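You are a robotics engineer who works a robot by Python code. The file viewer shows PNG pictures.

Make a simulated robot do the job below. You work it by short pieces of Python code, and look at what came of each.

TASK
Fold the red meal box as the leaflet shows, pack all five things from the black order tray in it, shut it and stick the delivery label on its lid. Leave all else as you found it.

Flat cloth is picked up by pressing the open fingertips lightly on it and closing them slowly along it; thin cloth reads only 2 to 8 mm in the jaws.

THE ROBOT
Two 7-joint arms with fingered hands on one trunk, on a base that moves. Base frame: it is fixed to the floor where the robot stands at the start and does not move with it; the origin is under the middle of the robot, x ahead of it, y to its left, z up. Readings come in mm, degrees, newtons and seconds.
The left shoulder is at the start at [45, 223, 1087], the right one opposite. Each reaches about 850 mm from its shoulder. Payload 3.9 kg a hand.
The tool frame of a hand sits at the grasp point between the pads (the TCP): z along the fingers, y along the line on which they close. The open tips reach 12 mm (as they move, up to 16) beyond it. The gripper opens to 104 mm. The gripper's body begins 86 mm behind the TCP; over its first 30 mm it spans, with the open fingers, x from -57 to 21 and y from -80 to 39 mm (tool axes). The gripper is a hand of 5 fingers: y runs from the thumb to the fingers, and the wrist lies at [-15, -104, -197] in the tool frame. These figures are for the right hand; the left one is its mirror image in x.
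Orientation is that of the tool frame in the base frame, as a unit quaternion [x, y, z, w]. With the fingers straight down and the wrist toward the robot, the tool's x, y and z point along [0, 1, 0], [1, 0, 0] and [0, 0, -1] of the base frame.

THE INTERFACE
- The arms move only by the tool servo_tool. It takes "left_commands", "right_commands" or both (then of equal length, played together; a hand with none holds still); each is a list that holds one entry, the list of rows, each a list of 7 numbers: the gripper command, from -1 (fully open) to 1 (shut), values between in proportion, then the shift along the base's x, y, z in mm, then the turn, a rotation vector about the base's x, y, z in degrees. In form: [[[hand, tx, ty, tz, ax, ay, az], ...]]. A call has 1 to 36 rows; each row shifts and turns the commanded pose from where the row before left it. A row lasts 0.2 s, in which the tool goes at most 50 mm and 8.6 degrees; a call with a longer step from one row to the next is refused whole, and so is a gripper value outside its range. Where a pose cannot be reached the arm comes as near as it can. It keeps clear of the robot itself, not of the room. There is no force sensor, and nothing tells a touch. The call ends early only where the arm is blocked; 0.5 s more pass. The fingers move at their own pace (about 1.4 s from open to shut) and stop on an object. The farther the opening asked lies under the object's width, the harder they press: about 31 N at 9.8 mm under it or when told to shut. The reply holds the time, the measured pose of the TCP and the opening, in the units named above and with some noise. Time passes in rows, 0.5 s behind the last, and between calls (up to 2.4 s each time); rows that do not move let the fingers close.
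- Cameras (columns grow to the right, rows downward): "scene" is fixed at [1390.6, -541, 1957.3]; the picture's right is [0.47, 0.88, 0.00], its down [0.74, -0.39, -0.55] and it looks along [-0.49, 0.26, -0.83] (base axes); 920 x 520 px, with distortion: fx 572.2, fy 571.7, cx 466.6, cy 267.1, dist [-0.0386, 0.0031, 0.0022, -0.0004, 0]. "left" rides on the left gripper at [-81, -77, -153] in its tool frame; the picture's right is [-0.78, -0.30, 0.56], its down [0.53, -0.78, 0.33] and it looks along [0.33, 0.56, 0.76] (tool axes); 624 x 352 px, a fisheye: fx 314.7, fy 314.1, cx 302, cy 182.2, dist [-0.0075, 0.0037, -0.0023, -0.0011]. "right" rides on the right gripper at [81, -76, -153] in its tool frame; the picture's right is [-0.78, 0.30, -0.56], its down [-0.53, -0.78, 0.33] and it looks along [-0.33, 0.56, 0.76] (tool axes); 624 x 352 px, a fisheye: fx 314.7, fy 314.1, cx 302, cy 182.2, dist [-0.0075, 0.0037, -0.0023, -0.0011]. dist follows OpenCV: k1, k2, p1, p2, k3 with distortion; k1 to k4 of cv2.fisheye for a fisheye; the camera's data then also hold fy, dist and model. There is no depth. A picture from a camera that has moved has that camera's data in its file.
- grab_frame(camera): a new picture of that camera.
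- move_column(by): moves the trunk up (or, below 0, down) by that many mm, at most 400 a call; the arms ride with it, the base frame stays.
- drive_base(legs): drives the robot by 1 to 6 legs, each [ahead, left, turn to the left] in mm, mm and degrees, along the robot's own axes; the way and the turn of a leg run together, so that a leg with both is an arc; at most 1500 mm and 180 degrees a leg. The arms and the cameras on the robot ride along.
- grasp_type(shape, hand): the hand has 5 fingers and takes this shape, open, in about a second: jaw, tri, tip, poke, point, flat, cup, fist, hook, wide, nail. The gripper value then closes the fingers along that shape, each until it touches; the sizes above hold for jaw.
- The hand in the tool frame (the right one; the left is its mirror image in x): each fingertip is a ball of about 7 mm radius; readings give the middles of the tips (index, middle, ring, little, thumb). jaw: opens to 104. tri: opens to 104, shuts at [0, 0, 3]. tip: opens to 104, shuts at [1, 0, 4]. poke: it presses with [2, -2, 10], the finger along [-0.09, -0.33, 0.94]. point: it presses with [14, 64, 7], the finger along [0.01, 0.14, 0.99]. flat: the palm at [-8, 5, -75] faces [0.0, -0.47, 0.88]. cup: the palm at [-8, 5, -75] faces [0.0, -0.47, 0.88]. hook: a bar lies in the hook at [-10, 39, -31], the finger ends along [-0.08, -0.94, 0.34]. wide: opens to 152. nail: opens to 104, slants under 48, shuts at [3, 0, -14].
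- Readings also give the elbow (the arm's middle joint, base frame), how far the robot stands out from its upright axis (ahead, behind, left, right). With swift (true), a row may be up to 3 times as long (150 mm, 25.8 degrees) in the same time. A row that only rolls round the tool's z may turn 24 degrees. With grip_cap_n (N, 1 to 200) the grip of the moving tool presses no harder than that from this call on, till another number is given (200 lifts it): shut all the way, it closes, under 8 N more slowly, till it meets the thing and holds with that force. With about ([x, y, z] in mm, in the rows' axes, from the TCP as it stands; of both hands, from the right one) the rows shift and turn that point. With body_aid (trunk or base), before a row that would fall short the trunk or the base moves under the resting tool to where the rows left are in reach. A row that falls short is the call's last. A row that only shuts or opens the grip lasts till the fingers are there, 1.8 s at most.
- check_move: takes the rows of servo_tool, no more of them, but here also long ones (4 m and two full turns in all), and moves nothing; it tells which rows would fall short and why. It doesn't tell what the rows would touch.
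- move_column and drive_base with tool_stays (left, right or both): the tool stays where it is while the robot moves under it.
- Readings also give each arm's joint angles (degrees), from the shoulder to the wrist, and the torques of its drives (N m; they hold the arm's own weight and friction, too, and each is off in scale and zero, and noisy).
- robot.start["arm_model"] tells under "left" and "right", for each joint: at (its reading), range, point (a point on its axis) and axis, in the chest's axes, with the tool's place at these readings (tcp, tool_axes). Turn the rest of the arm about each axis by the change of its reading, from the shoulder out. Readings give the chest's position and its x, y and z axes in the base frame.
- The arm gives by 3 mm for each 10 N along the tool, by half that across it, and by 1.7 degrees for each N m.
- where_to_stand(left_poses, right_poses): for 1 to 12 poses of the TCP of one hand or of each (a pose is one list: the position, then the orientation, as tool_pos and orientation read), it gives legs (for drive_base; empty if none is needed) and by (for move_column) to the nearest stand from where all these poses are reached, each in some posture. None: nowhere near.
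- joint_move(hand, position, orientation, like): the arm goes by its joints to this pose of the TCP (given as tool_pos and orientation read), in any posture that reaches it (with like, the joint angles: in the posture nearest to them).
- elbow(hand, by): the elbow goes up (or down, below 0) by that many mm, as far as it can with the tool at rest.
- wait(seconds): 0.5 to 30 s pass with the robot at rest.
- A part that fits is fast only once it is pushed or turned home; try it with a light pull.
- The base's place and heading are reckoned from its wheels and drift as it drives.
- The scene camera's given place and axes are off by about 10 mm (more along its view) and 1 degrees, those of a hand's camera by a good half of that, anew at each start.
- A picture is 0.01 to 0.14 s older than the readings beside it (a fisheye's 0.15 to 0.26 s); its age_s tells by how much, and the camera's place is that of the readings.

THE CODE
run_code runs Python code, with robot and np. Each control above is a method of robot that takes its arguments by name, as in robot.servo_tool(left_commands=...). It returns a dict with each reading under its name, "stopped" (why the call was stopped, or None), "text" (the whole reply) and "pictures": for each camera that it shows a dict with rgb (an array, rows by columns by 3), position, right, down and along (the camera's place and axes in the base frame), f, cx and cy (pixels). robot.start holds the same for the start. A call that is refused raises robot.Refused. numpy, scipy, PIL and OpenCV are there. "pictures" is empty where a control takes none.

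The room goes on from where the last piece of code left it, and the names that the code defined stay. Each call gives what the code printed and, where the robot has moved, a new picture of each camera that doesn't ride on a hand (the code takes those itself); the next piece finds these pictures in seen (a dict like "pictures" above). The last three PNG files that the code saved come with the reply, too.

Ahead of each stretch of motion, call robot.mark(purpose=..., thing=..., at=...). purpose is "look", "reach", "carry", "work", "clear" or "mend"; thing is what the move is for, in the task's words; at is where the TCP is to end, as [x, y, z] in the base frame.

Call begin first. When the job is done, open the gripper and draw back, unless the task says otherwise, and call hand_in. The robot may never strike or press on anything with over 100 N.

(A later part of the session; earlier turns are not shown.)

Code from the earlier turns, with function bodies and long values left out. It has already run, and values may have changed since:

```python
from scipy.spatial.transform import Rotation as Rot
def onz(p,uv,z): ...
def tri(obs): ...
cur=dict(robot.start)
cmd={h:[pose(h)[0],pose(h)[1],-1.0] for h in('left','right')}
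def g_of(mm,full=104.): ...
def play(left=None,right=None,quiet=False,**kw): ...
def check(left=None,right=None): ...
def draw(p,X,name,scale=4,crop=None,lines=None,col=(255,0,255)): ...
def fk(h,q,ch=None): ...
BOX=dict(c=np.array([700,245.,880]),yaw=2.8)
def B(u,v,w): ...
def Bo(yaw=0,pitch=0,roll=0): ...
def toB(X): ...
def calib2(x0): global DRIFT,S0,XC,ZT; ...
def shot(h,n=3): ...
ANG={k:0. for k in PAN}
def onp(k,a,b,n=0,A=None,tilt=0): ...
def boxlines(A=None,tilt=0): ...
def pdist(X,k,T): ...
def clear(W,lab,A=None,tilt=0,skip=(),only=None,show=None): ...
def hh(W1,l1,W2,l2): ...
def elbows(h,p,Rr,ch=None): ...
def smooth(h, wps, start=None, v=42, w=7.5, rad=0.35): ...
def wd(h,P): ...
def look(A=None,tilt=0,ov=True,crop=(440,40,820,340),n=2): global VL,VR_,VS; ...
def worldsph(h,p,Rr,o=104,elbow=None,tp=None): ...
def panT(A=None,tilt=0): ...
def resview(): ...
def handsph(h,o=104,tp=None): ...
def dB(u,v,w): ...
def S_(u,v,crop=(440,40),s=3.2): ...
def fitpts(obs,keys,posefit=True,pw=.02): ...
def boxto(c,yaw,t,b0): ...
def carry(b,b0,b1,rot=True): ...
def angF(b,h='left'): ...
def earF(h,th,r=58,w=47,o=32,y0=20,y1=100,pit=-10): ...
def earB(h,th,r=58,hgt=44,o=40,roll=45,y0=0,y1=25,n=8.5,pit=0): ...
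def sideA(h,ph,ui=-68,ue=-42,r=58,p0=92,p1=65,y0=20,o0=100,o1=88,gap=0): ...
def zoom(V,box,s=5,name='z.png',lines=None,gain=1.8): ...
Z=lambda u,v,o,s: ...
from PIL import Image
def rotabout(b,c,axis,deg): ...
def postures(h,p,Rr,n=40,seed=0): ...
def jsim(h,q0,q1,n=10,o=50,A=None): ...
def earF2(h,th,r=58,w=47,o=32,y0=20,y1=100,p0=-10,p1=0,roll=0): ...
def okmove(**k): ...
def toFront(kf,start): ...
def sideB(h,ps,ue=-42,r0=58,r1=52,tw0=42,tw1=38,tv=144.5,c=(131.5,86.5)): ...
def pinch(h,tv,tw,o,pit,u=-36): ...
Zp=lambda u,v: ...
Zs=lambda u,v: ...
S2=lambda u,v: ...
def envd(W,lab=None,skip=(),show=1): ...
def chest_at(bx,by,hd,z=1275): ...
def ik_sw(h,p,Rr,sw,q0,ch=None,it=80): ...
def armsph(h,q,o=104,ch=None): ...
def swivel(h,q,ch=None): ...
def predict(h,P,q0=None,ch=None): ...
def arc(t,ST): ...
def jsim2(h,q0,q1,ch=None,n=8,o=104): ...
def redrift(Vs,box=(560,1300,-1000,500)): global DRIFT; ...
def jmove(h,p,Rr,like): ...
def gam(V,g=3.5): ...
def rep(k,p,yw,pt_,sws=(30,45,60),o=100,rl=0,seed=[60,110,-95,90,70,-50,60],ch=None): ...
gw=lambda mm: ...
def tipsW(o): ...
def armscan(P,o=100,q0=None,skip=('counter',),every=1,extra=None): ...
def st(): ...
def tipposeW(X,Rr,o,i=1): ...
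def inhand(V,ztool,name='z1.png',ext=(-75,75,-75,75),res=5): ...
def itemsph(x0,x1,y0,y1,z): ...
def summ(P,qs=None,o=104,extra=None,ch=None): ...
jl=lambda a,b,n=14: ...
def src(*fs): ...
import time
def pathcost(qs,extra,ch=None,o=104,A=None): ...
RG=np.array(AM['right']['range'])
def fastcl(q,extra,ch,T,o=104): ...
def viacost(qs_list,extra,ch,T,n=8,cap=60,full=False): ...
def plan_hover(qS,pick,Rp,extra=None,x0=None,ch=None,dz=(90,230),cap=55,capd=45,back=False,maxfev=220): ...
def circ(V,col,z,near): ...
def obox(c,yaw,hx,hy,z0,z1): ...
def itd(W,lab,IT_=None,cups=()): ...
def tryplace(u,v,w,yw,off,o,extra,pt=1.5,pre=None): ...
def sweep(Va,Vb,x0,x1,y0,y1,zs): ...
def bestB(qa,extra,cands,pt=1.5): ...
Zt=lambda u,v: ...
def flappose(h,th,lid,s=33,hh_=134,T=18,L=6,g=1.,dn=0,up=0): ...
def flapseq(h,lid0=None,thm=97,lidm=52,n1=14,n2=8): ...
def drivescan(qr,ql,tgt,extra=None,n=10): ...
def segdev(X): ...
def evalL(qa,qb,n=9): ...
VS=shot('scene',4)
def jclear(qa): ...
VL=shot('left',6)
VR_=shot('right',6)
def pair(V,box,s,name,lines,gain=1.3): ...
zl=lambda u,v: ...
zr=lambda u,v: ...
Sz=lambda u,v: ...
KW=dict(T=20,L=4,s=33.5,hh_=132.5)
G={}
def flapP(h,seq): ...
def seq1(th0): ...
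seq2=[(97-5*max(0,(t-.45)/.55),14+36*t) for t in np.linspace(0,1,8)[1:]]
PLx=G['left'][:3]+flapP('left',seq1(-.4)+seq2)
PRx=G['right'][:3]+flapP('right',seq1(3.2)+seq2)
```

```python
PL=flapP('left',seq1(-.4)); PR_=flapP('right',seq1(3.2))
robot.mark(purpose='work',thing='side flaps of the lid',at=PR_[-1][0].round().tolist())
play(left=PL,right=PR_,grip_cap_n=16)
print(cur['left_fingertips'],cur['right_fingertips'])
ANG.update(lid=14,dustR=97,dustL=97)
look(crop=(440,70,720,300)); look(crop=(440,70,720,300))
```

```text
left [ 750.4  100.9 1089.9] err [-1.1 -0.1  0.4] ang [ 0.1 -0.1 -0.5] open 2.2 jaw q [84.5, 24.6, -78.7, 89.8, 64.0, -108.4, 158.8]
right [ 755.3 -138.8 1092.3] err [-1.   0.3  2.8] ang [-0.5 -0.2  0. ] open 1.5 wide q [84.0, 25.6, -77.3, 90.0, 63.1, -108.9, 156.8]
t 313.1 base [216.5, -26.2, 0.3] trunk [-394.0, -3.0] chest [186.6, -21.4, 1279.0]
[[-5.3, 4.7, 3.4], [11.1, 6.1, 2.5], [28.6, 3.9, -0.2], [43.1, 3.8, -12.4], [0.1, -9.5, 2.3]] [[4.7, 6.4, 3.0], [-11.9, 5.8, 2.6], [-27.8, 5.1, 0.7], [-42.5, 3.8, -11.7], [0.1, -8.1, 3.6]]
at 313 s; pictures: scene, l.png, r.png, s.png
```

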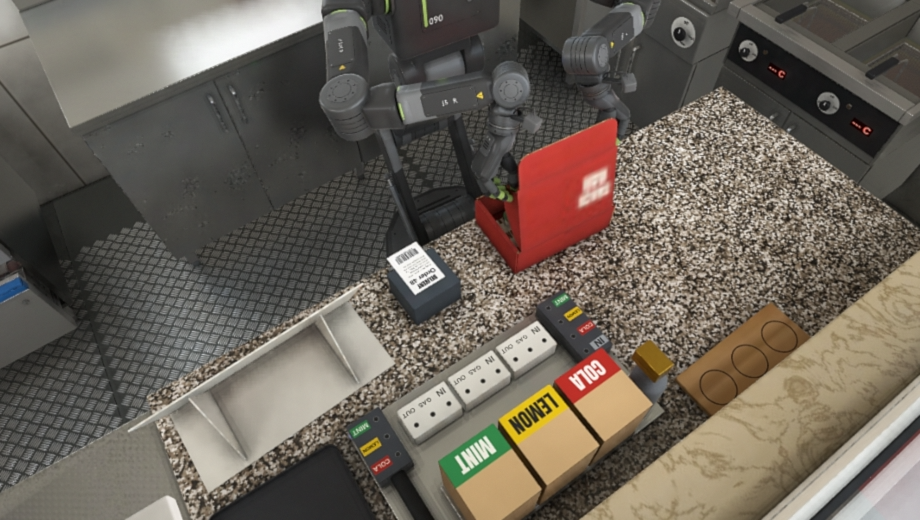

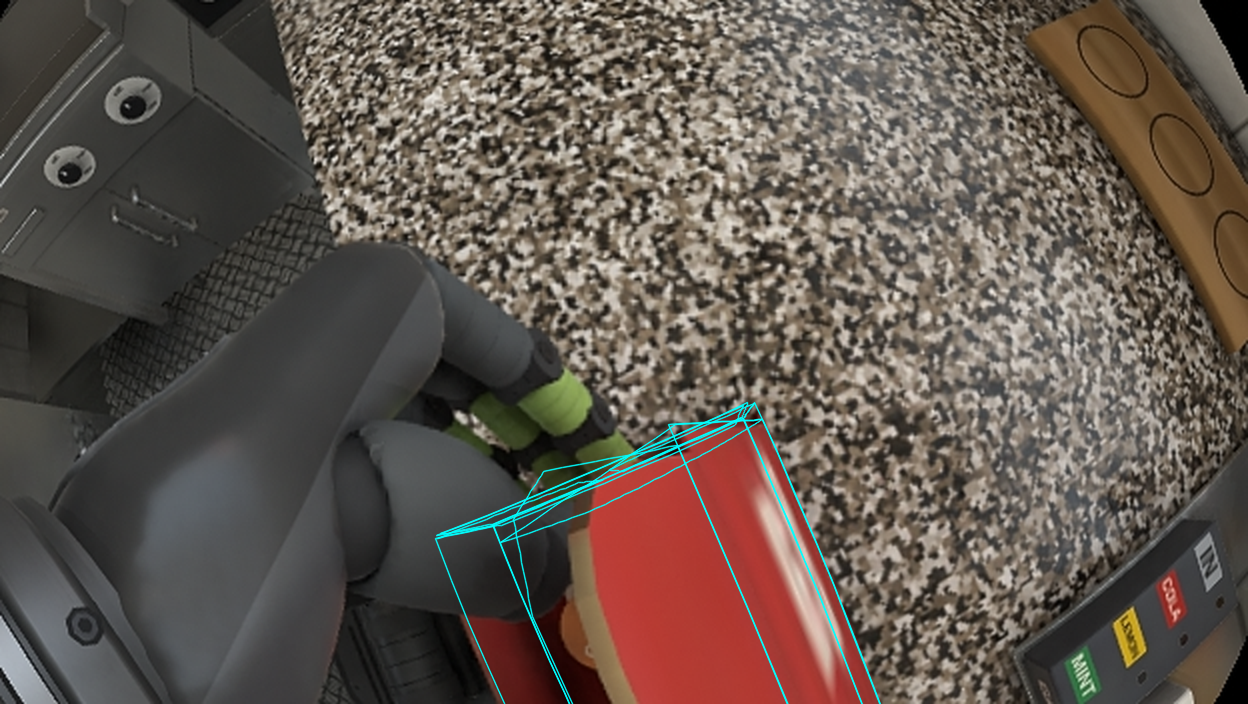

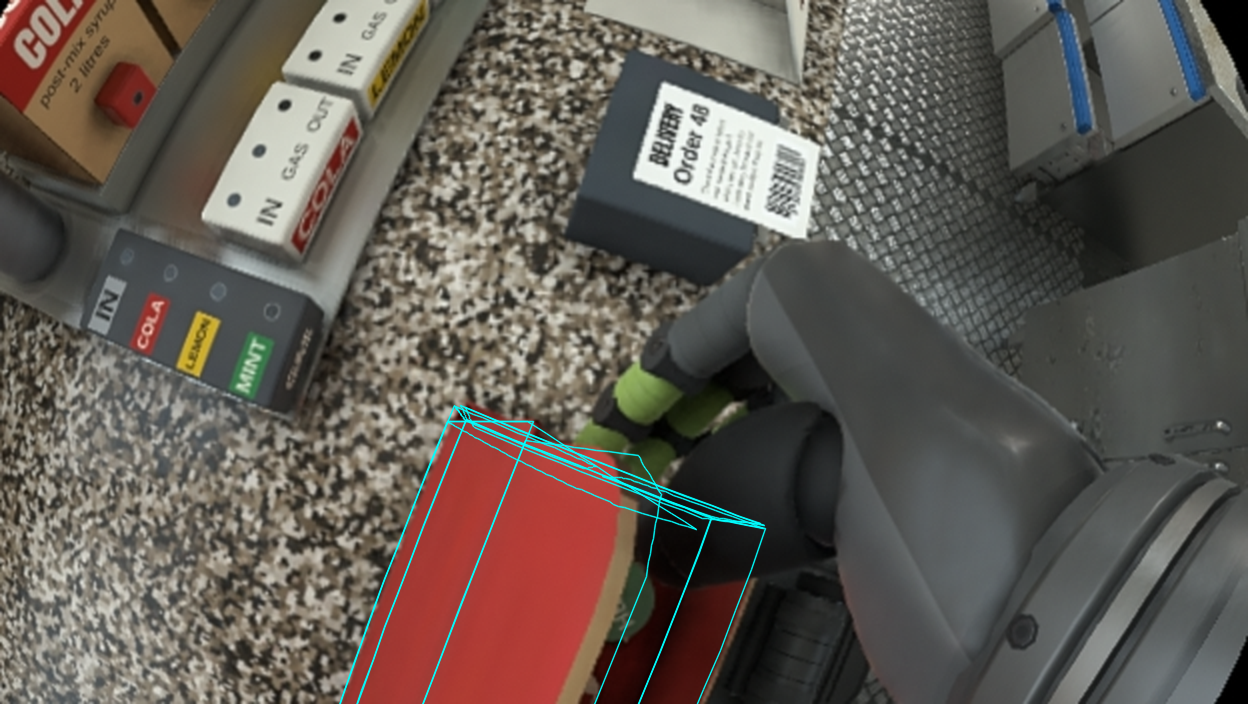

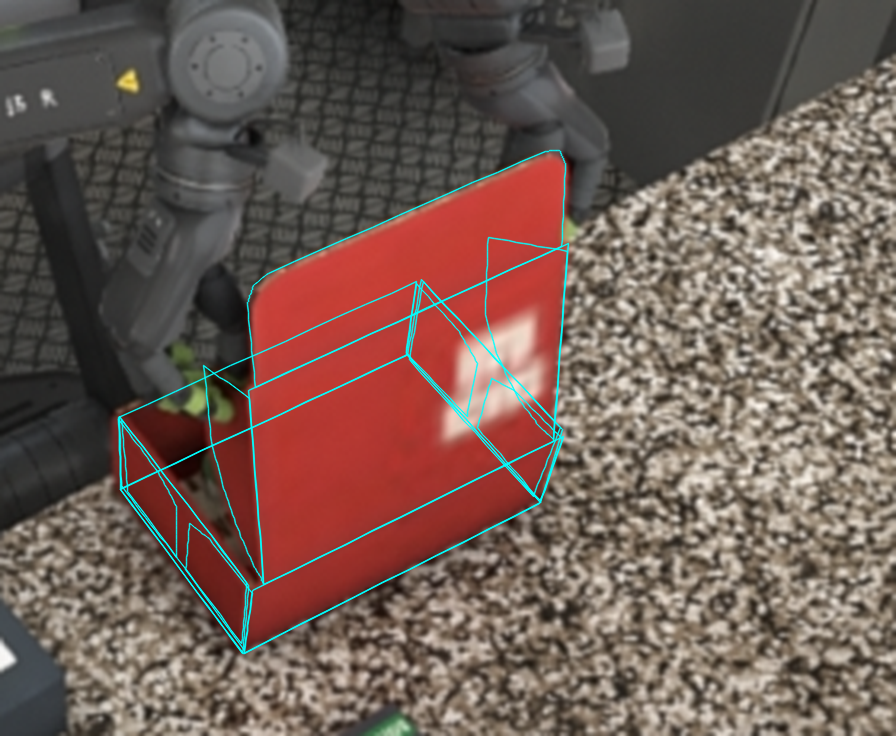

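```python
VS=shot('scene',8); VLAB=VR_
q=dict(VS); q['rgb']=np.clip(VS['rgb']*1.7,0,255); a=draw(q,None,None,8,(468,165,545,280)); b=draw(q,None,None,8,(468,165,545,280),lines=boxlines()); Image.fromarray(np.concatenate([a,b],1)).save('z.png')
pair(VL,(280,185,420,265),7,'z1.png',boxlines(),1.5); pair(VR_,(200,185,340,265),7,'z2.png',boxlines(),1.5)
print(cur['left_joint torques'],cur['right_joint torques'])
```

```text
[11.44, -1.12, 8.36, -0.45, -0.66, -0.49, 0.11] [14.8, -1.97, 5.18, -0.58, -0.26, -0.28, -0.05]
at 313 s; pictures: z.png, z1.png, z2.png
```

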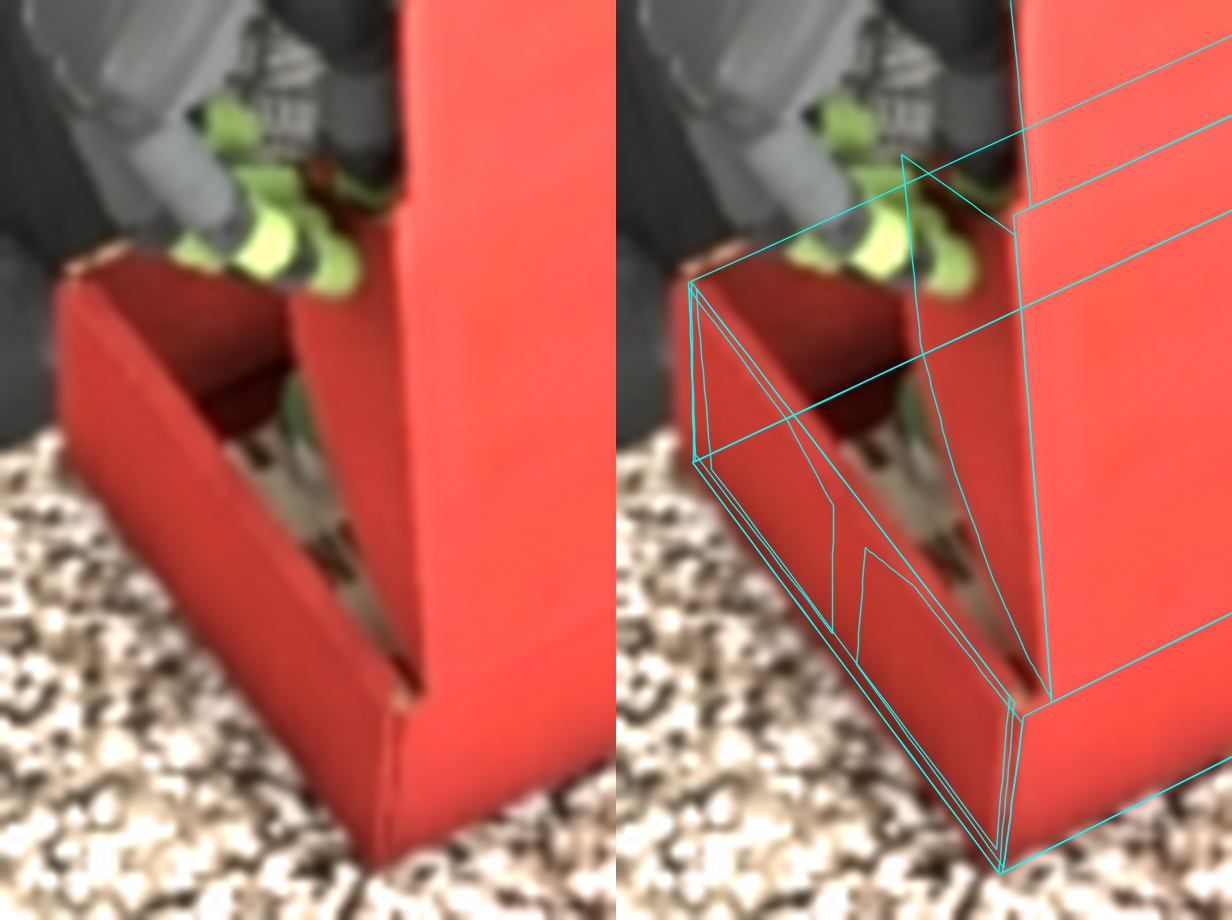

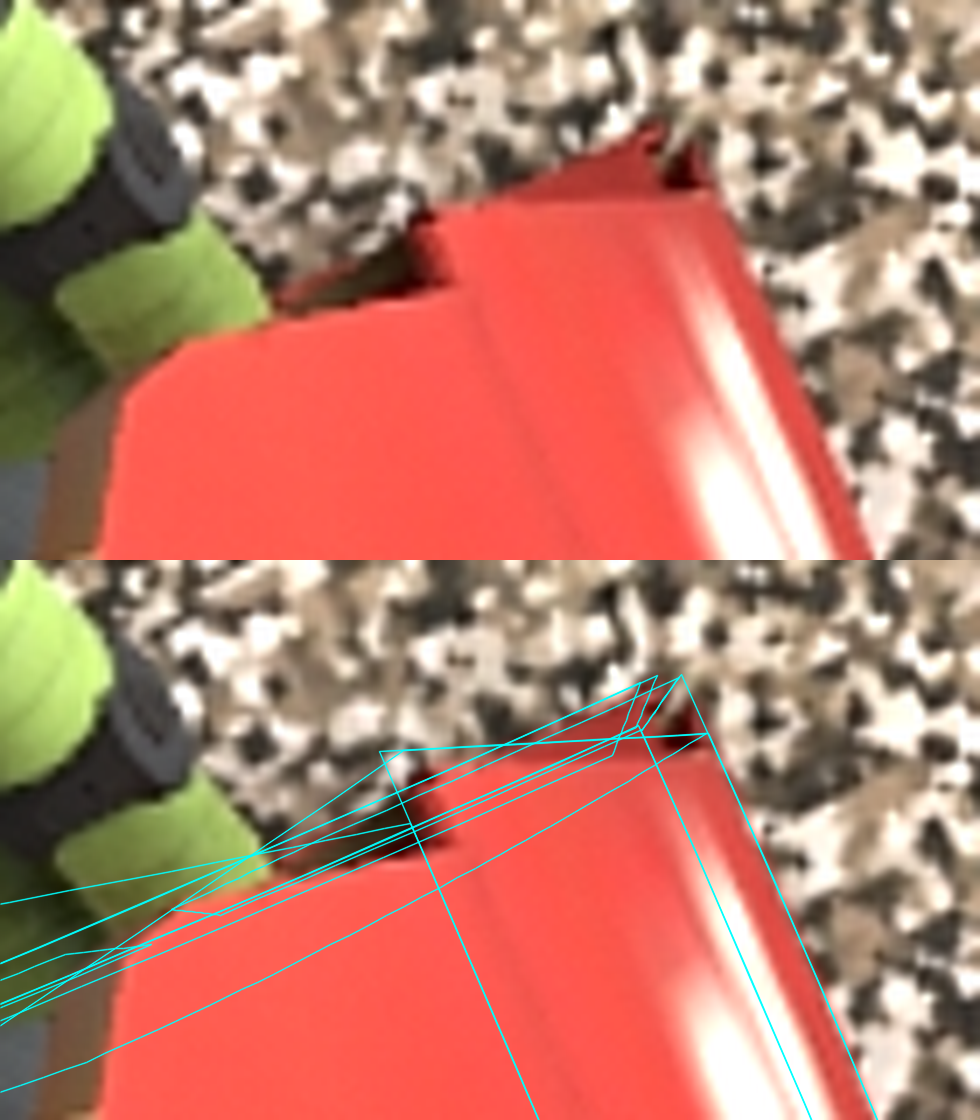

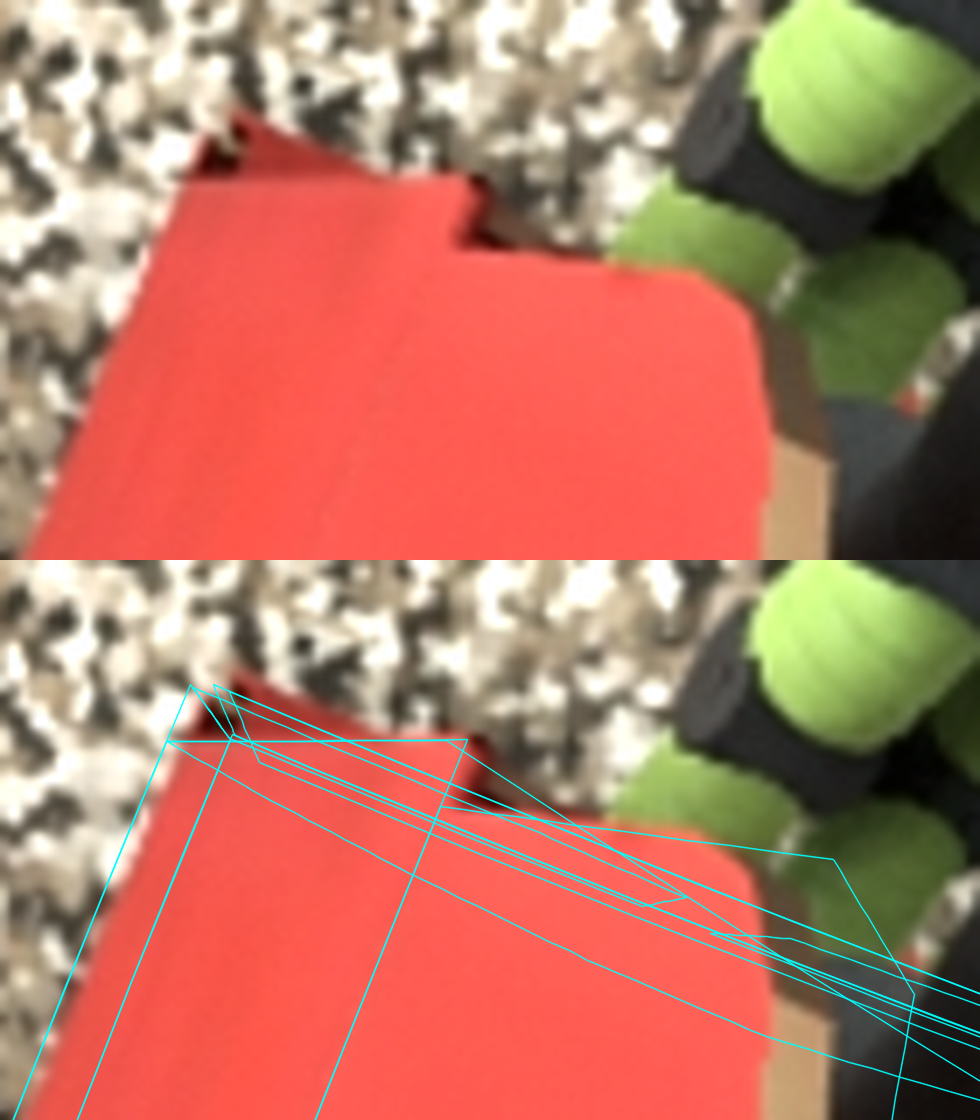

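```python
PL=flapP('left',seq2); PR_=flapP('right',seq2)
ok=okmove(left=PL,right=PR_); print(ok)
robot.mark(purpose='work',thing='lid',at=PR_[-1][0].round().tolist())
if ok[0]: play(left=PL,right=PR_,grip_cap_n=16)
print(cur['left_fingertips'],cur['right_fingertips'])
ANG.update(lid=50,dustR=92,dustL=92)
look(crop=(440,70,720,300)); look(crop=(440,70,720,300))
```

```text
(True, 'every row is in reach')
left [ 687.6  101.4 1031. ] err [-1.5 -1.3  1.6] ang [ 0.2  0.1 -0. ] open 2.0 jaw q [55.8, 32.4, -78.8, 122.7, 7.4, -108.9, 172.3]
right [ 691.9 -144.3 1032.8] err [-2.1 -1.   3.4] ang [ 0.1  0.2 -0.2] open 0.8 wide q [57.6, 35.3, -80.0, 124.1, 9.4, -106.8, 173.2]
t 315.1 base [216.5, -26.2, 0.3] trunk [-394.0, -3.0] chest [185.7, -20.6, 1278.3]
[[-6.5, 5.2, 2.9], [11.1, 6.1, 2.5], [26.4, 5.0, 0.3], [43.1, 3.8, -12.4], [0.1, -7.5, 2.6]] [[5.7, 4.8, 3.3], [-11.4, 6.4, 2.4], [-28.2, 4.0, -1.7], [-42.5, 3.8, -11.7], [0.1, -8.1, 3.6]]
at 315 s; pictures: scene, l.png, r.png, s.png
```

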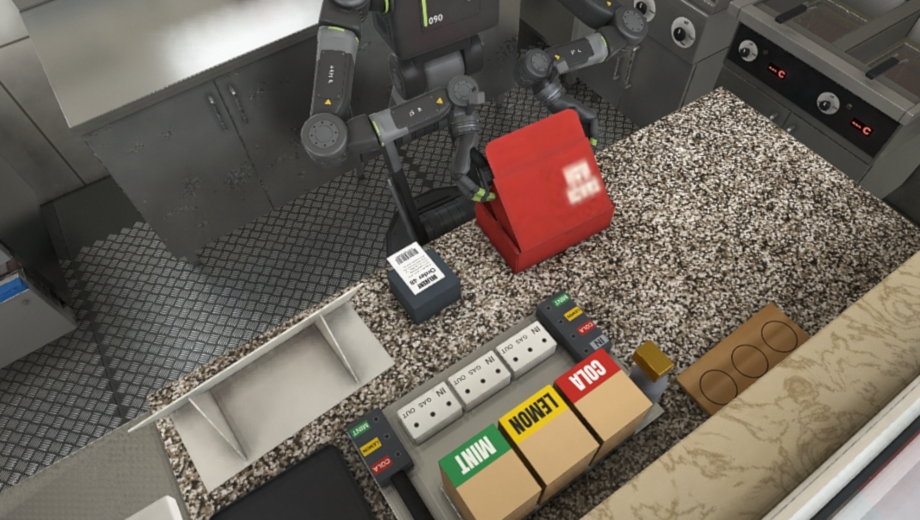

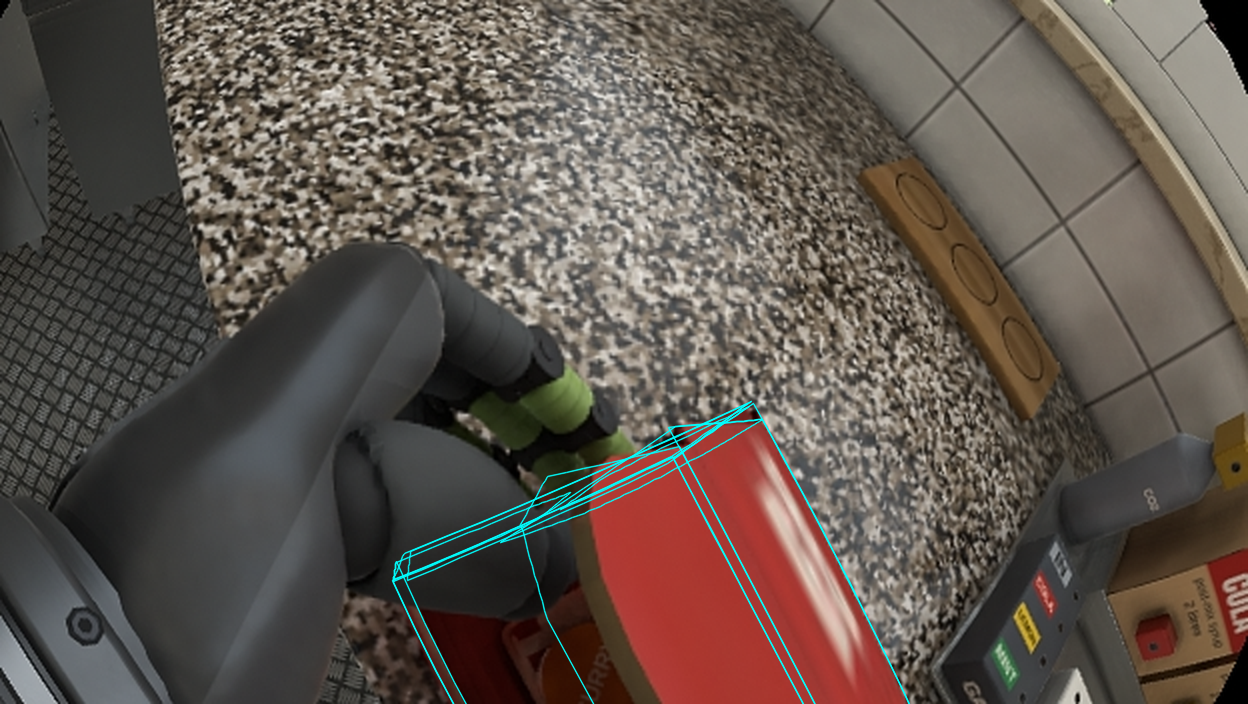

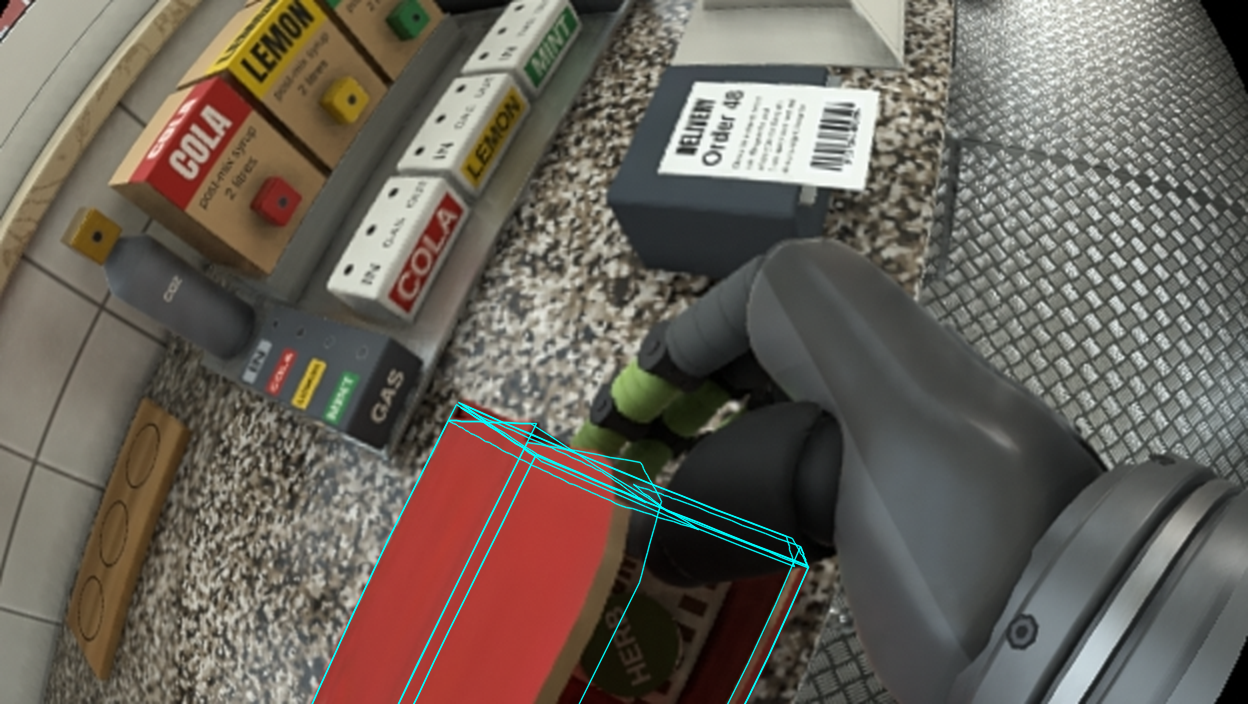

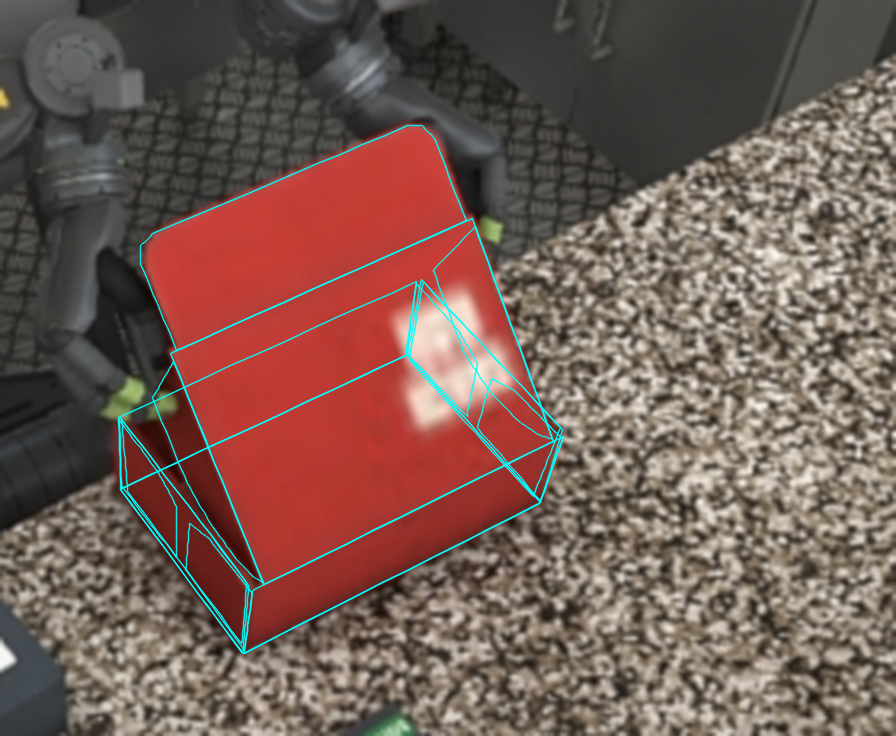

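```python
VS=shot('scene',8); VLAB2=VR_
pair(VS,(462,100,632,282),3.6,'z.png',boxlines(),1.4)
pair(VL,(180,185,460,352),3.8,'z1.png',boxlines(),1.5); pair(VR_,(150,185,430,352),3.8,'z2.png',boxlines(),1.5)
```

```text
at 315 s; pictures: z.png, z1.png, z2.png
```

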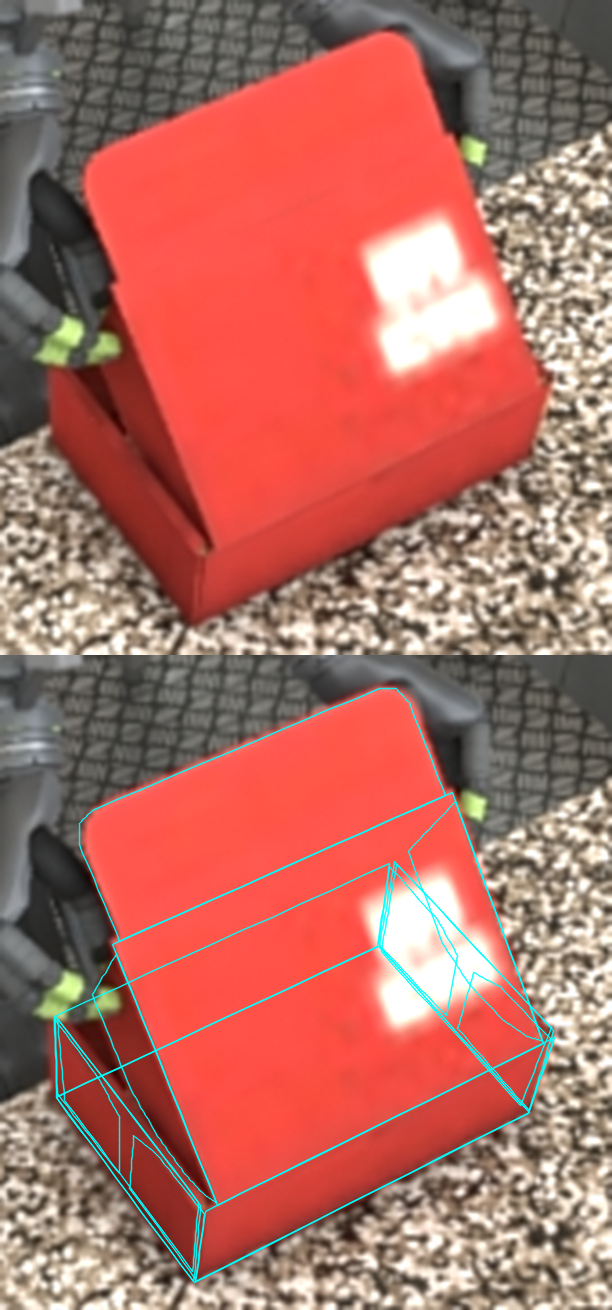

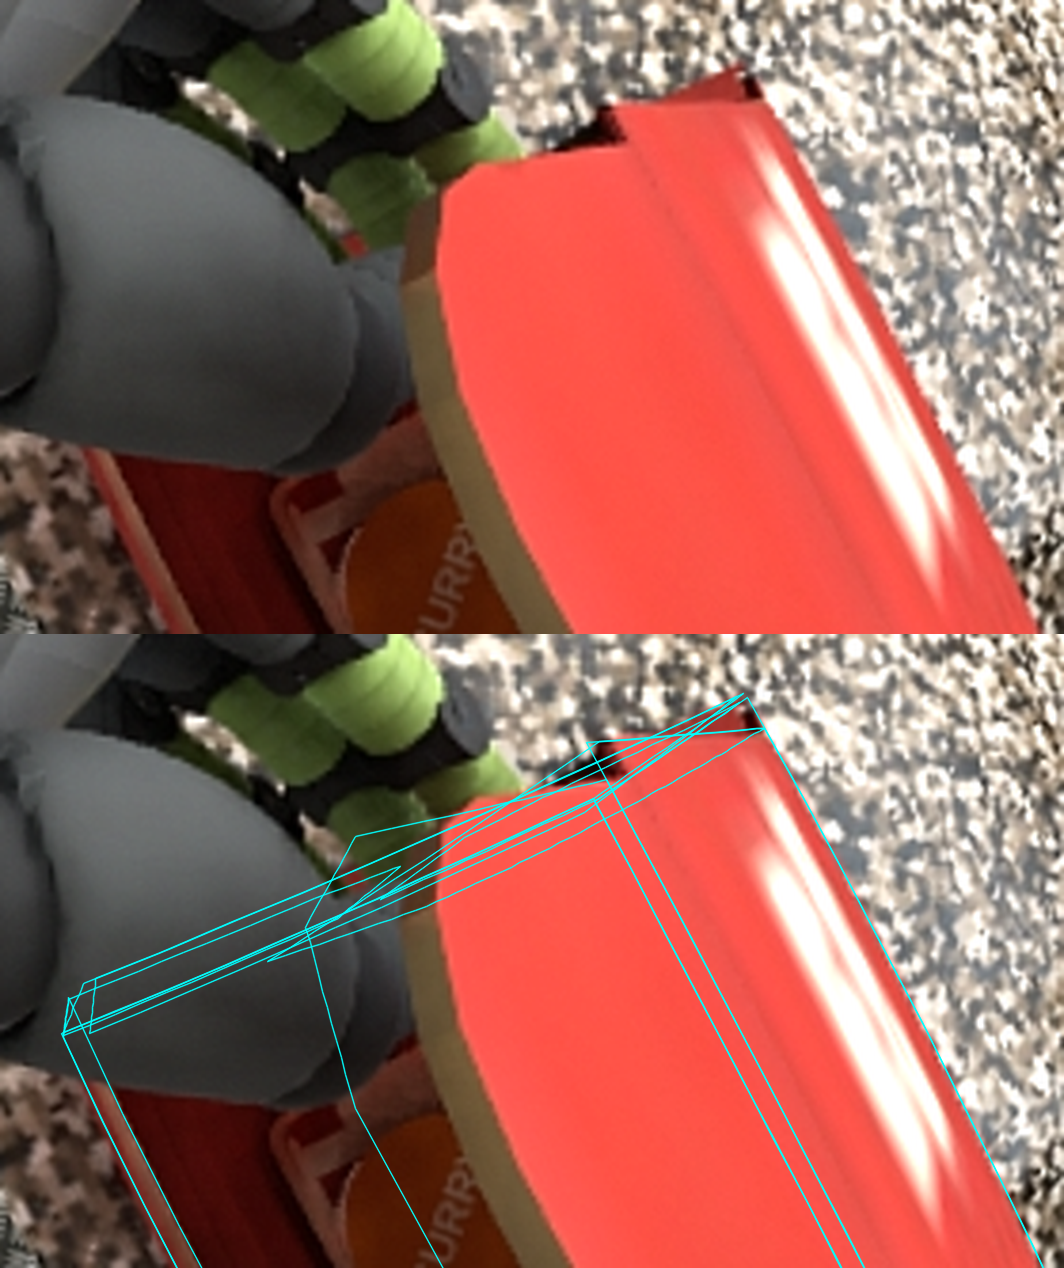

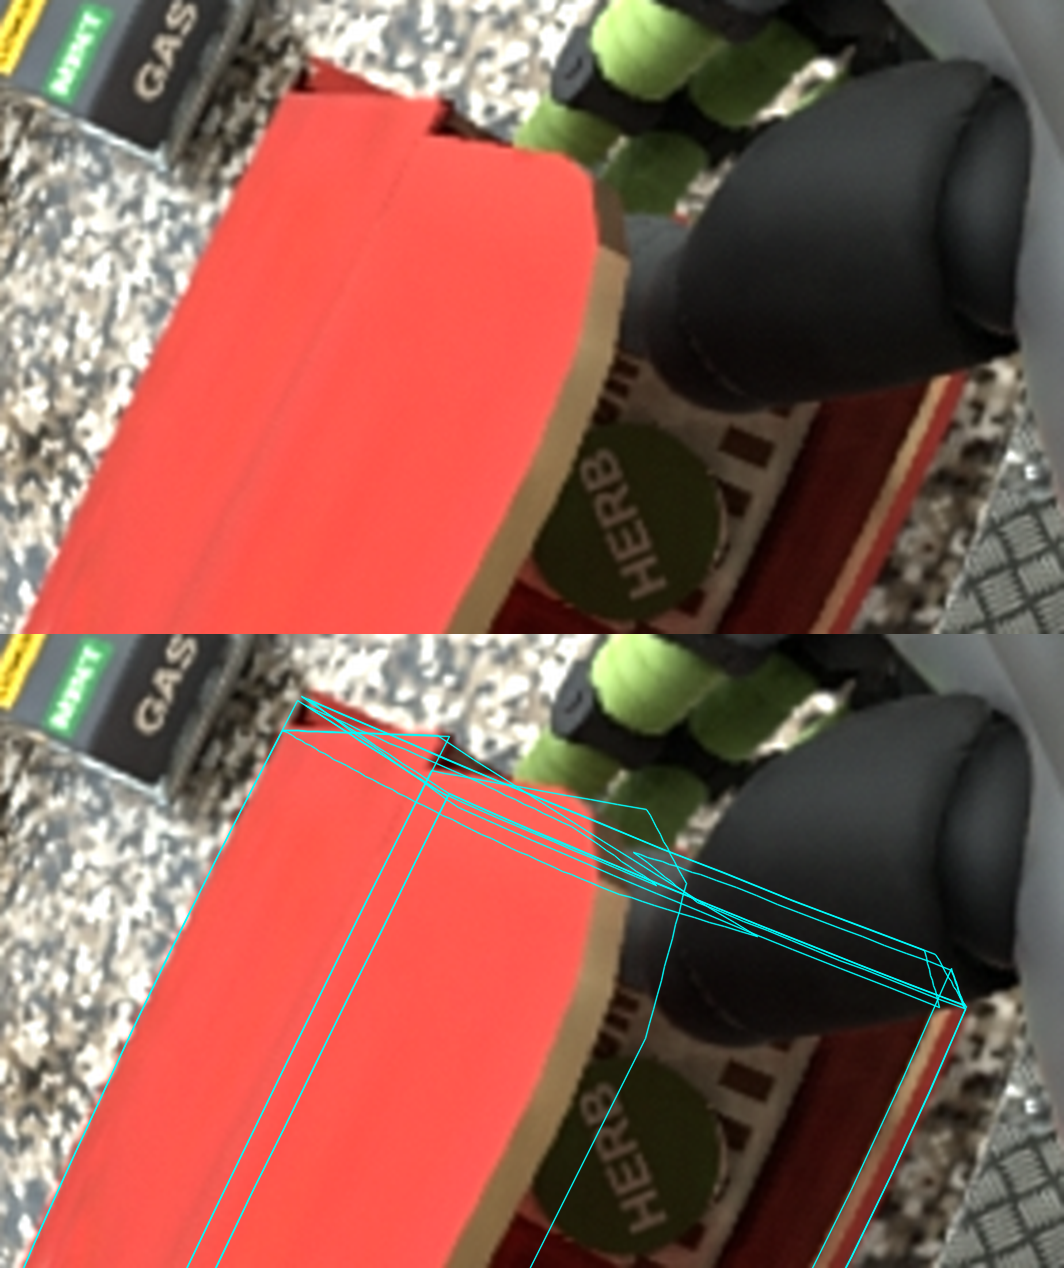

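```python
zl=lambda u,v: Z(u,v,(180,185),3.8); zr=lambda u,v: Z(u,v,(150,185),3.8); zs_=lambda u,v: Z(u,v,(462,100),3.6)
tip=[[413,-100,0],[413,100,0]]; ft=[[-167.5,-100,0],[-167.5,100,0]]
obs=[(VL,'lid',[337,123,-1.5],zl(612,107)),(VL,'lid',[168.5,123,-1.5],zl(770,103)),(VL,'tuck',tip,zl(428,330)),(VL,'tuck',tip,zl(523,600)),(VL,'front',ft,zl(97,455)),(VL,'front',ft,zl(180,625)),
(VR_,'lid',[337,-123,-1.5],zr(440,102)),(VR_,'lid',[168.5,-123,-1.5],zr(285,95)),(VR_,'tuck',tip,zr(605,330)),(VR_,'tuck',tip,zr(492,590)),(VR_,'front',ft,zr(935,400)),(VR_,'front',ft,zr(830,620)),
(VS,'base',[88,-134,-1.5],zs_(195,622)),(VS,'base',[88,134,-1.5],zs_(530,455)),(VS,'base',[-88,-134,-1.5],zs_(52,440)),(VS,'lid',[337,-123,-1.5],zs_(113,287)),(VS,'lid',[337,123,-1.5],zs_(452,135))]
fitpts(obs,['lid','tuck'])
def thumbpose(lid,psi,t,pitch,yaw=0,v=-25,o=76,gap=0,roll=0):
    X=onp('tuck',337+t,v,-(1.8+7+gap),{'lid':lid,'tuck':psi}); Rr=Bo(yaw,pitch,roll)
    return [X-Rr.apply(tipsW(o)[4]),Rr,gw(o)]
TK=[(50,2,62,5),(51,25,59.5,6),(52.5,50,57,8),(55,75,54,10),(57,95,52,12),(59,108,50,14),(65,108,49.5,17),(71,106,49,19)]
WRs=[]
for l,ps,t,pt_ in TK:
    b=thumbpose(l,ps,t,pt_); A={'lid':l,'tuck':ps}; q,e,m=ik_sw('right',b[0],b[1],0,[80,40,-80,110,40,-70,80]); W,lab=armsph('right',q,76); WRs.append((W,lab,A))
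    print((l,ps),toB(b[0]).round(),q.round().astype(int).tolist(),round(m),'tip',toB(onp('tuck',413,0,0,A)).round()[[0,2]],clear(W,lab,A,only=['tuck'],skip=['tip4']),clear(W,lab,A,only=['lid']),clear(W,lab,A,only=['front']))
```

```text
rms 0.69 c [723.4 -20.2 880.2] yaw 0.9 {'lid': 49.2, 'tuck': -1.5}
(50, 2) [-32. -25. 249.] [94, 25, -87, 111, 53, -89, 85] 26 tip [-94. 245.] (3.8, 'thumb', 'tuck') (54.6, 'tip4', 'lid') (152.8, 'tip4', 'front')
(51, 25) [-47. -25. 226.] [91, 26, -89, 115, 49, -90, 88] 25 tip [-111.  215.] (5.7, 'thumb', 'tuck') (40.2, 'tip1', 'lid') (128.4, 'tip4', 'front')
(52.5, 50) [-53. -25. 198.] [88, 26, -92, 117, 42, -90, 92] 25 tip [-115.  177.] (6.7, 'thumb', 'tuck') (19.9, 'tip1', 'lid') (98.8, 'tip4', 'front')
(55, 75) [-48. -25. 169.] [84, 26, -95, 117, 36, -88, 94] 27 tip [-105.  138.] (6.4, 'thumb', 'tuck') (7.5, 'tip1', 'lid') (68.2, 'tip4', 'front')
(57, 95) [-38. -25. 151.] [82, 26, -96, 115, 31, -86, 94] 29 tip [-87. 114.] (5.3, 'thumb', 'tuck') (4.8, 'tip1', 'lid') (49.4, 'tip4', 'front')
(59, 108) [-29. -25. 143.] [81, 25, -97, 114, 27, -85, 95] 30 tip [-72. 102.] (4.3, 'thumb', 'tuck') (7.1, 'tip1', 'lid') (41.4, 'tip4', 'front')
(65, 108) [-34. -25. 128.] [79, 25, -99, 115, 20, -86, 98] 29 tip [-73.  85.] (4.0, 'thumb', 'tuck') (4.2, 'tip1', 'lid') (24.3, 'tip4', 'front')
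(71, 106) [-38. -25. 113.] [77, 25, -102, 115, 15, -87, 100] 28 tip [-75.  68.] (3.8, 'thumb', 'tuck') (-0.4, 'tip1', 'lid') (7.7, 'tip4', 'front')
at 315 s; pictures: none, as the robot has not moved
```

```python
res=[]; t0=time.time()
Ts=[panT(x[2]) for x in (WRs[0],WRs[3],WRs[-1])]; WRall=np.concatenate([x[0][::2] for x in WRs[::2]])
for o_ in(10,104):
  S_,lab=handsph('left',o_); fin=np.array([l.startswith(('tip','f')) and l!='fore' for l in lab])
  for yw in(-100,-80,-60,-40,-20,0):
    for pt_ in(-25,-10,5,20,35,50):
        for rl in(-30,-15,0,15):
            Rr=Bo(yw,pt_,rl); Wl=Rr.apply(S_[:,:3])
            for v in(50,85,115):
                p=B(130,v,60)-Rr.apply(tipsW(o_)[1]*[-1,1,1])
                for it in range(4):
                    d=pdist(Wl+p,'back',Ts[0])-S_[:,3]; p=p+dB(-(d.min()-1.5),0,0)
                d=pdist(Wl+p,'back',Ts[0])-S_[:,3]; i=d.argmin()
                if abs(d.min()-1.5)>1 or not fin[i]: continue
                Xc=toB(Wl[i]+p)
                if Xc[0]<92 or Xc[1]>122 or Xc[2]>80: continue
                W=Wl+p; nf=~fin
                cl=min(min((pdist(W[nf],k,T)-S_[nf,3]).min() for k in('lid','tuck','sideL','dustL','back')) for T in Ts)
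                cf=min((pdist(W[fin],k,Ts[0])-S_[fin,3]).min() for k in('lid','sideL','dustL'))
                zc=(W[:,2]-S_[:,3]).min()-ZT; dd=elbows('left',p,Rr)[1]
                if cl<10 or cf<1 or zc<20 or dd>605: continue
                dr=(np.linalg.norm(W[:,None]-WRall[None,:,:3],axis=-1)-S_[:,3:]-WRall[:,3]).min()
                if dr<25: continue
                res.append((o_,yw,pt_,rl,v,str(lab[i]),Xc.round().tolist(),round(cl),round(cf),round(dd),round(dr),p))
print(len(res),time.time()-t0)
res.sort(key=lambda x:x[6][1]); [print(x[:-1]) for x in res[:25]];
```

```text
17 1.5069990158081055
(104, -40, -10, -15, 85, 'tip0', [98.0, 73.0, 65.0], 16, 5, 565, 110)
(104, -40, -10, -30, 85, 'tip0', [98.0, 74.0, 69.0], 22, 6, 603, 131)
(104, -40, 5, -30, 85, 'tip0', [98.0, 74.0, 69.0], 12, 4, 562, 131)
(104, -40, 5, -15, 85, 'f0', [99.0, 74.0, 72.0], 11, 2, 528, 124)
(104, -60, -25, 0, 85, 'tip0', [98.0, 76.0, 61.0], 32, 4, 597, 76)
(104, -60, 5, -15, 85, 'tip0', [98.0, 77.0, 65.0], 36, 3, 590, 128)
(104, -20, -25, -15, 115, 'tip0', [98.0, 100.0, 65.0], 23, 8, 576, 89)
(104, -20, -10, -15, 115, 'tip0', [98.0, 100.0, 65.0], 10, 4, 520, 98)
(104, -40, -10, 0, 115, 'f0', [99.0, 101.0, 68.0], 19, 2, 527, 97)
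(104, -20, -25, -30, 115, 'tip0', [98.0, 101.0, 69.0], 37, 7, 600, 148)
(104, -40, -25, 0, 115, 'tip0', [98.0, 102.0, 61.0], 26, 7, 574, 69)
(104, -20, -10, -30, 115, 'tip0', [98.0, 102.0, 69.0], 18, 5, 545, 150)
(104, -40, -10, -15, 115, 'tip0', [98.0, 103.0, 65.0], 43, 5, 565, 140)
(104, -40, 5, -30, 115, 'tip0', [98.0, 104.0, 69.0], 42, 4, 565, 152)
(104, -40, 5, -15, 115, 'f0', [99.0, 104.0, 72.0], 31, 2, 530, 147)
(104, -60, -25, 0, 115, 'tip0', [98.0, 106.0, 61.0], 43, 4, 593, 106)
(104, -60, 5, -15, 115, 'tip0', [98.0, 107.0, 65.0], 43, 3, 592, 150)
at 315 s; pictures: none, as the robot has not moved
```

```python
def scanP(h,P,A=None,q0=None,other=None,only=None,skip=(),pr=True):
    qs=predict(h,P,q0); m=(1e9,); out=[]
    for i,(b,q) in enumerate(zip(P,qs)):
        o_=(1-b[2])/2*(152 if cur[h+'_shape']=='wide' else 104); W,lab=armsph(h,q,min(o_,110)); Ai=A[i] if isinstance(A,list) else A
        c=clear(W,lab,Ai,only=only or ['lid','tuck','dustR','dustL','sideR','sideL','front','back'],skip=skip); e=envd(W,lab,skip=['crate']); err=np.linalg.norm(fk(h,q)[0]-b[0]); mg=np.minimum(q-RG[:,0],RG[:,1]-q).min()
        if pr: print(i,toB(b[0]).round().astype(int).tolist(),q.round().astype(int).tolist(),'mg',round(mg),'err',round(err,1),'d',wd(h,[b])[0],c,e,hh(W,lab,*other) if other else '')
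    return qs
ANG['tuck']=-1.
b0=cmd['right']; eh=(onp('lid',300,0)-onp('lid',200,0))/100; nl=(onp('lid',200,0,-1)-onp('lid',200,0,0)); Vv=dB(0,1,0)
R1=[[b0[0],b0[1],gw(16)],[b0[0]+eh*3,b0[1],gw(26)],[b0[0]+eh*16,b0[1],gw(26)]]
bT=thumbpose(ANG['lid'],ANG['tuck'],62,5,gap=3); bTu=thumbpose(ANG['lid'],ANG['tuck'],62,5,gap=40)
sl=lambda Ra,Rb,t: Rot.from_rotvec((Rb*Ra.inv()).as_rotvec()*t)*Ra
R2=smooth('right',[dict(p=b0[0]+eh*42-Vv*6,r=12),dict(p=b0[0]+eh*55-Vv*85+nl*15,R=sl(b0[1],bT[1],.25),g=gw(30)),dict(p=b0[0]+eh*75-Vv*70+nl*105,R=sl(b0[1],bT[1],.65),g=gw(55)),dict(p=bTu[0]+[0,0,8],R=bT[1],g=gw(76),r=20),dict(p=bT[0]+nl*8)],start=R1[-1],v=40)
R2+=[bT]
WLn=armsph('left',np.array(cur['left_joint angles']),4)
qs=scanP('right',R1+R2,other=WLn)
```

```text
0 [-31, -123, 149] [56, 35, -79, 123, 9, -106, 172] mg 0 err 0.0 d 336 (5.5, 'tip0', 'dustR') (113, 'counter', 'tip3') (98.9, 'wrist', 'wrist')
1 [-33, -123, 151] [56, 35, -79, 124, 8, -106, 172] mg 0 err 0.0 d 333 (10.2, 'tip0', 'dustR') (114, 'counter', 'tip3') (98.9, 'wrist', 'wrist')
2 [-43, -123, 160] [56, 35, -78, 126, 9, -109, 172] mg 0 err 0.0 d 322 (10.2, 'tip0', 'dustR') (123, 'counter', 'tip3') (99.4, 'wrist', 'wrist')
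3 [-62, -140, 181] [58, 40, -77, 133, 12, -110, 168] mg 4 err 0.0 d 290 (20.7, 'tip4', 'dustR') (140, 'disp', 'f2') (124.8, 'wrist', 'wrist')
4 [-62, -165, 187] [60, 47, -76, 135, 15, -104, 161] mg 9 err 0.0 d 279 (29.3, 'thumb', 'tuck') (129, 'disp', 'f2') (158.1, 'wrist', 'wrist')
5 [-60, -187, 194] [62, 54, -76, 136, 19, -98, 153] mg 8 err 0.0 d 274 (43.9, 'thumb', 'tuck') (122, 'disp', 'tip2') (188.2, 'wrist', 'wrist')
6 [-56, -198, 205] [65, 57, -76, 136, 23, -93, 144] mg 8 err 0.0 d 275 (52.1, 'thumb', 'tuck') (124, 'disp', 'tip2') (208.9, 'wrist', 'wrist')
7 [-49, -202, 218] [69, 59, -75, 134, 28, -89, 135] mg 10 err 0.0 d 282 (54.6, 'thumb', 'tuck') (133, 'disp', 'tip2') (223.2, 'wrist', 'wrist')
8 [-41, -201, 233] [73, 59, -74, 132, 33, -88, 126] mg 12 err 0.0 d 293 (53.6, 'thumb', 'tuck') (148, 'disp', 'tip2') (228.2, 'cam', 'cam')
9 [-32, -198, 248] [77, 58, -74, 129, 38, -86, 116] mg 15 err 0.0 d 307 (54.1, 'thumb', 'tuck') (166, 'disp', 'tip2') (224.2, 'cam', 'cam')
10 [-23, -190, 262] [80, 56, -74, 126, 43, -86, 107] mg 18 err 0.0 d 322 (53.8, 'tip4', 'tuck') (183, 'disp', 'tip2') (217.4, 'cam', 'cam')
11 [-16, -176, 274] [83, 53, -74, 123, 46, -86, 99] mg 21 err 0.0 d 337 (50.4, 'tip4', 'tuck') (201, 'disp', 'tip2') (204.5, 'cam', 'cam')
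12 [-11, -149, 281] [86, 47, -75, 119, 49, -88, 93] mg 25 err 0.0 d 353 (41.5, 'tip4', 'tuck') (219, 'disp', 'tip2') (179.5, 'cam', 'cam')
13 [-8, -112, 284] [89, 40, -77, 115, 50, -90, 88] mg 25 err 0.0 d 371 (40.2, 'tip4', 'tuck') (242, 'disp', 'tip2') (146.1, 'cam', 'cam')
14 [-4, -74, 286] [91, 33, -78, 110, 52, -91, 83] mg 24 err 0.0 d 392 (42.5, 'tip4', 'tuck') (245, 'manif', 'tip1') (117.1, 'cam', 'cam')
15 [-1, -37, 289] [93, 26, -80, 105, 54, -91, 77] mg 24 err 0.0 d 417 (44.6, 'tip4', 'tuck') (242, 'manif', 'tip1') (94.0, 'cam', 'cam')
16 [-20, -25, 261] [91, 25, -82, 108, 52, -92, 80] mg 23 err 0.0 d 403 (11.8, 'tip4', 'tuck') (229, 'manif', 'tip1') (60.0, 'cam', 'cam')
17 [-25, -25, 256] [90, 25, -82, 109, 51, -92, 81] mg 23 err 0.0 d 398 (3.8, 'tip4', 'tuck') (227, 'manif', 'tip1') (54.5, 'cam', 'cam')
at 315 s; pictures: none, as the robot has not moved
```

```python
R1=[[b0[0],b0[1],gw(22)],[b0[0]+eh*16,b0[1],gw(24)]]
R2=smooth('right',[dict(p=b0[0]+eh*42-Vv*5,r=12),dict(p=b0[0]+eh*55-Vv*68+nl*15,R=sl(b0[1],bT[1],.25),g=gw(30)),dict(p=b0[0]+eh*75-Vv*55+nl*100,R=sl(b0[1],bT[1],.65),g=gw(55)),dict(p=bTu[0]+[0,0,4],R=bT[1],g=gw(76),r=20),dict(p=bT[0]+nl*10)],start=R1[-1],v=40)
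R2+=[bT]
qs=predict('right',R1+R2); print(min(clear(*armsph('right',q,(1-b[2])*76),only=['lid','tuck','dustR','sideR','front']) for q,b in list(zip(qs,R1+R2))[2:-2]))
ok=okmove(right=R1+R2); print(ok)
if ok[0]:
    robot.mark(purpose='reach',thing='front tuck flap of the lid',at=bT[0].round().tolist())
    play(right=R1+R2,grip_cap_n=200)
    look(crop=(440,70,720,300)); look(crop=(440,70,720,300))
```

```text
(20.7, 'tip4', 'dustR')
(True, 'every row is in reach')
left [ 687.8  101.4 1031. ] err [-1.3 -1.3  1.6] ang [0.3 0.3 0. ] open 1.4 jaw q [55.9, 32.4, -78.7, 123.0, 7.6, -109.2, 172.3]
right [ 698.6  -45.  1137.7] err [0.1 0.6 1.9] ang [ 0.1 -0.   0. ] open 77.5 wide q [85.0, 24.0, -75.8, 110.0, 47.6, -96.3, 77.9]
t 320.6 base [216.5, -26.2, 0.3] trunk [-394.0, -3.0] chest [186.6, -21.9, 1280.6]
at 321 s; pictures: scene, l.png, r.png, s.png
```

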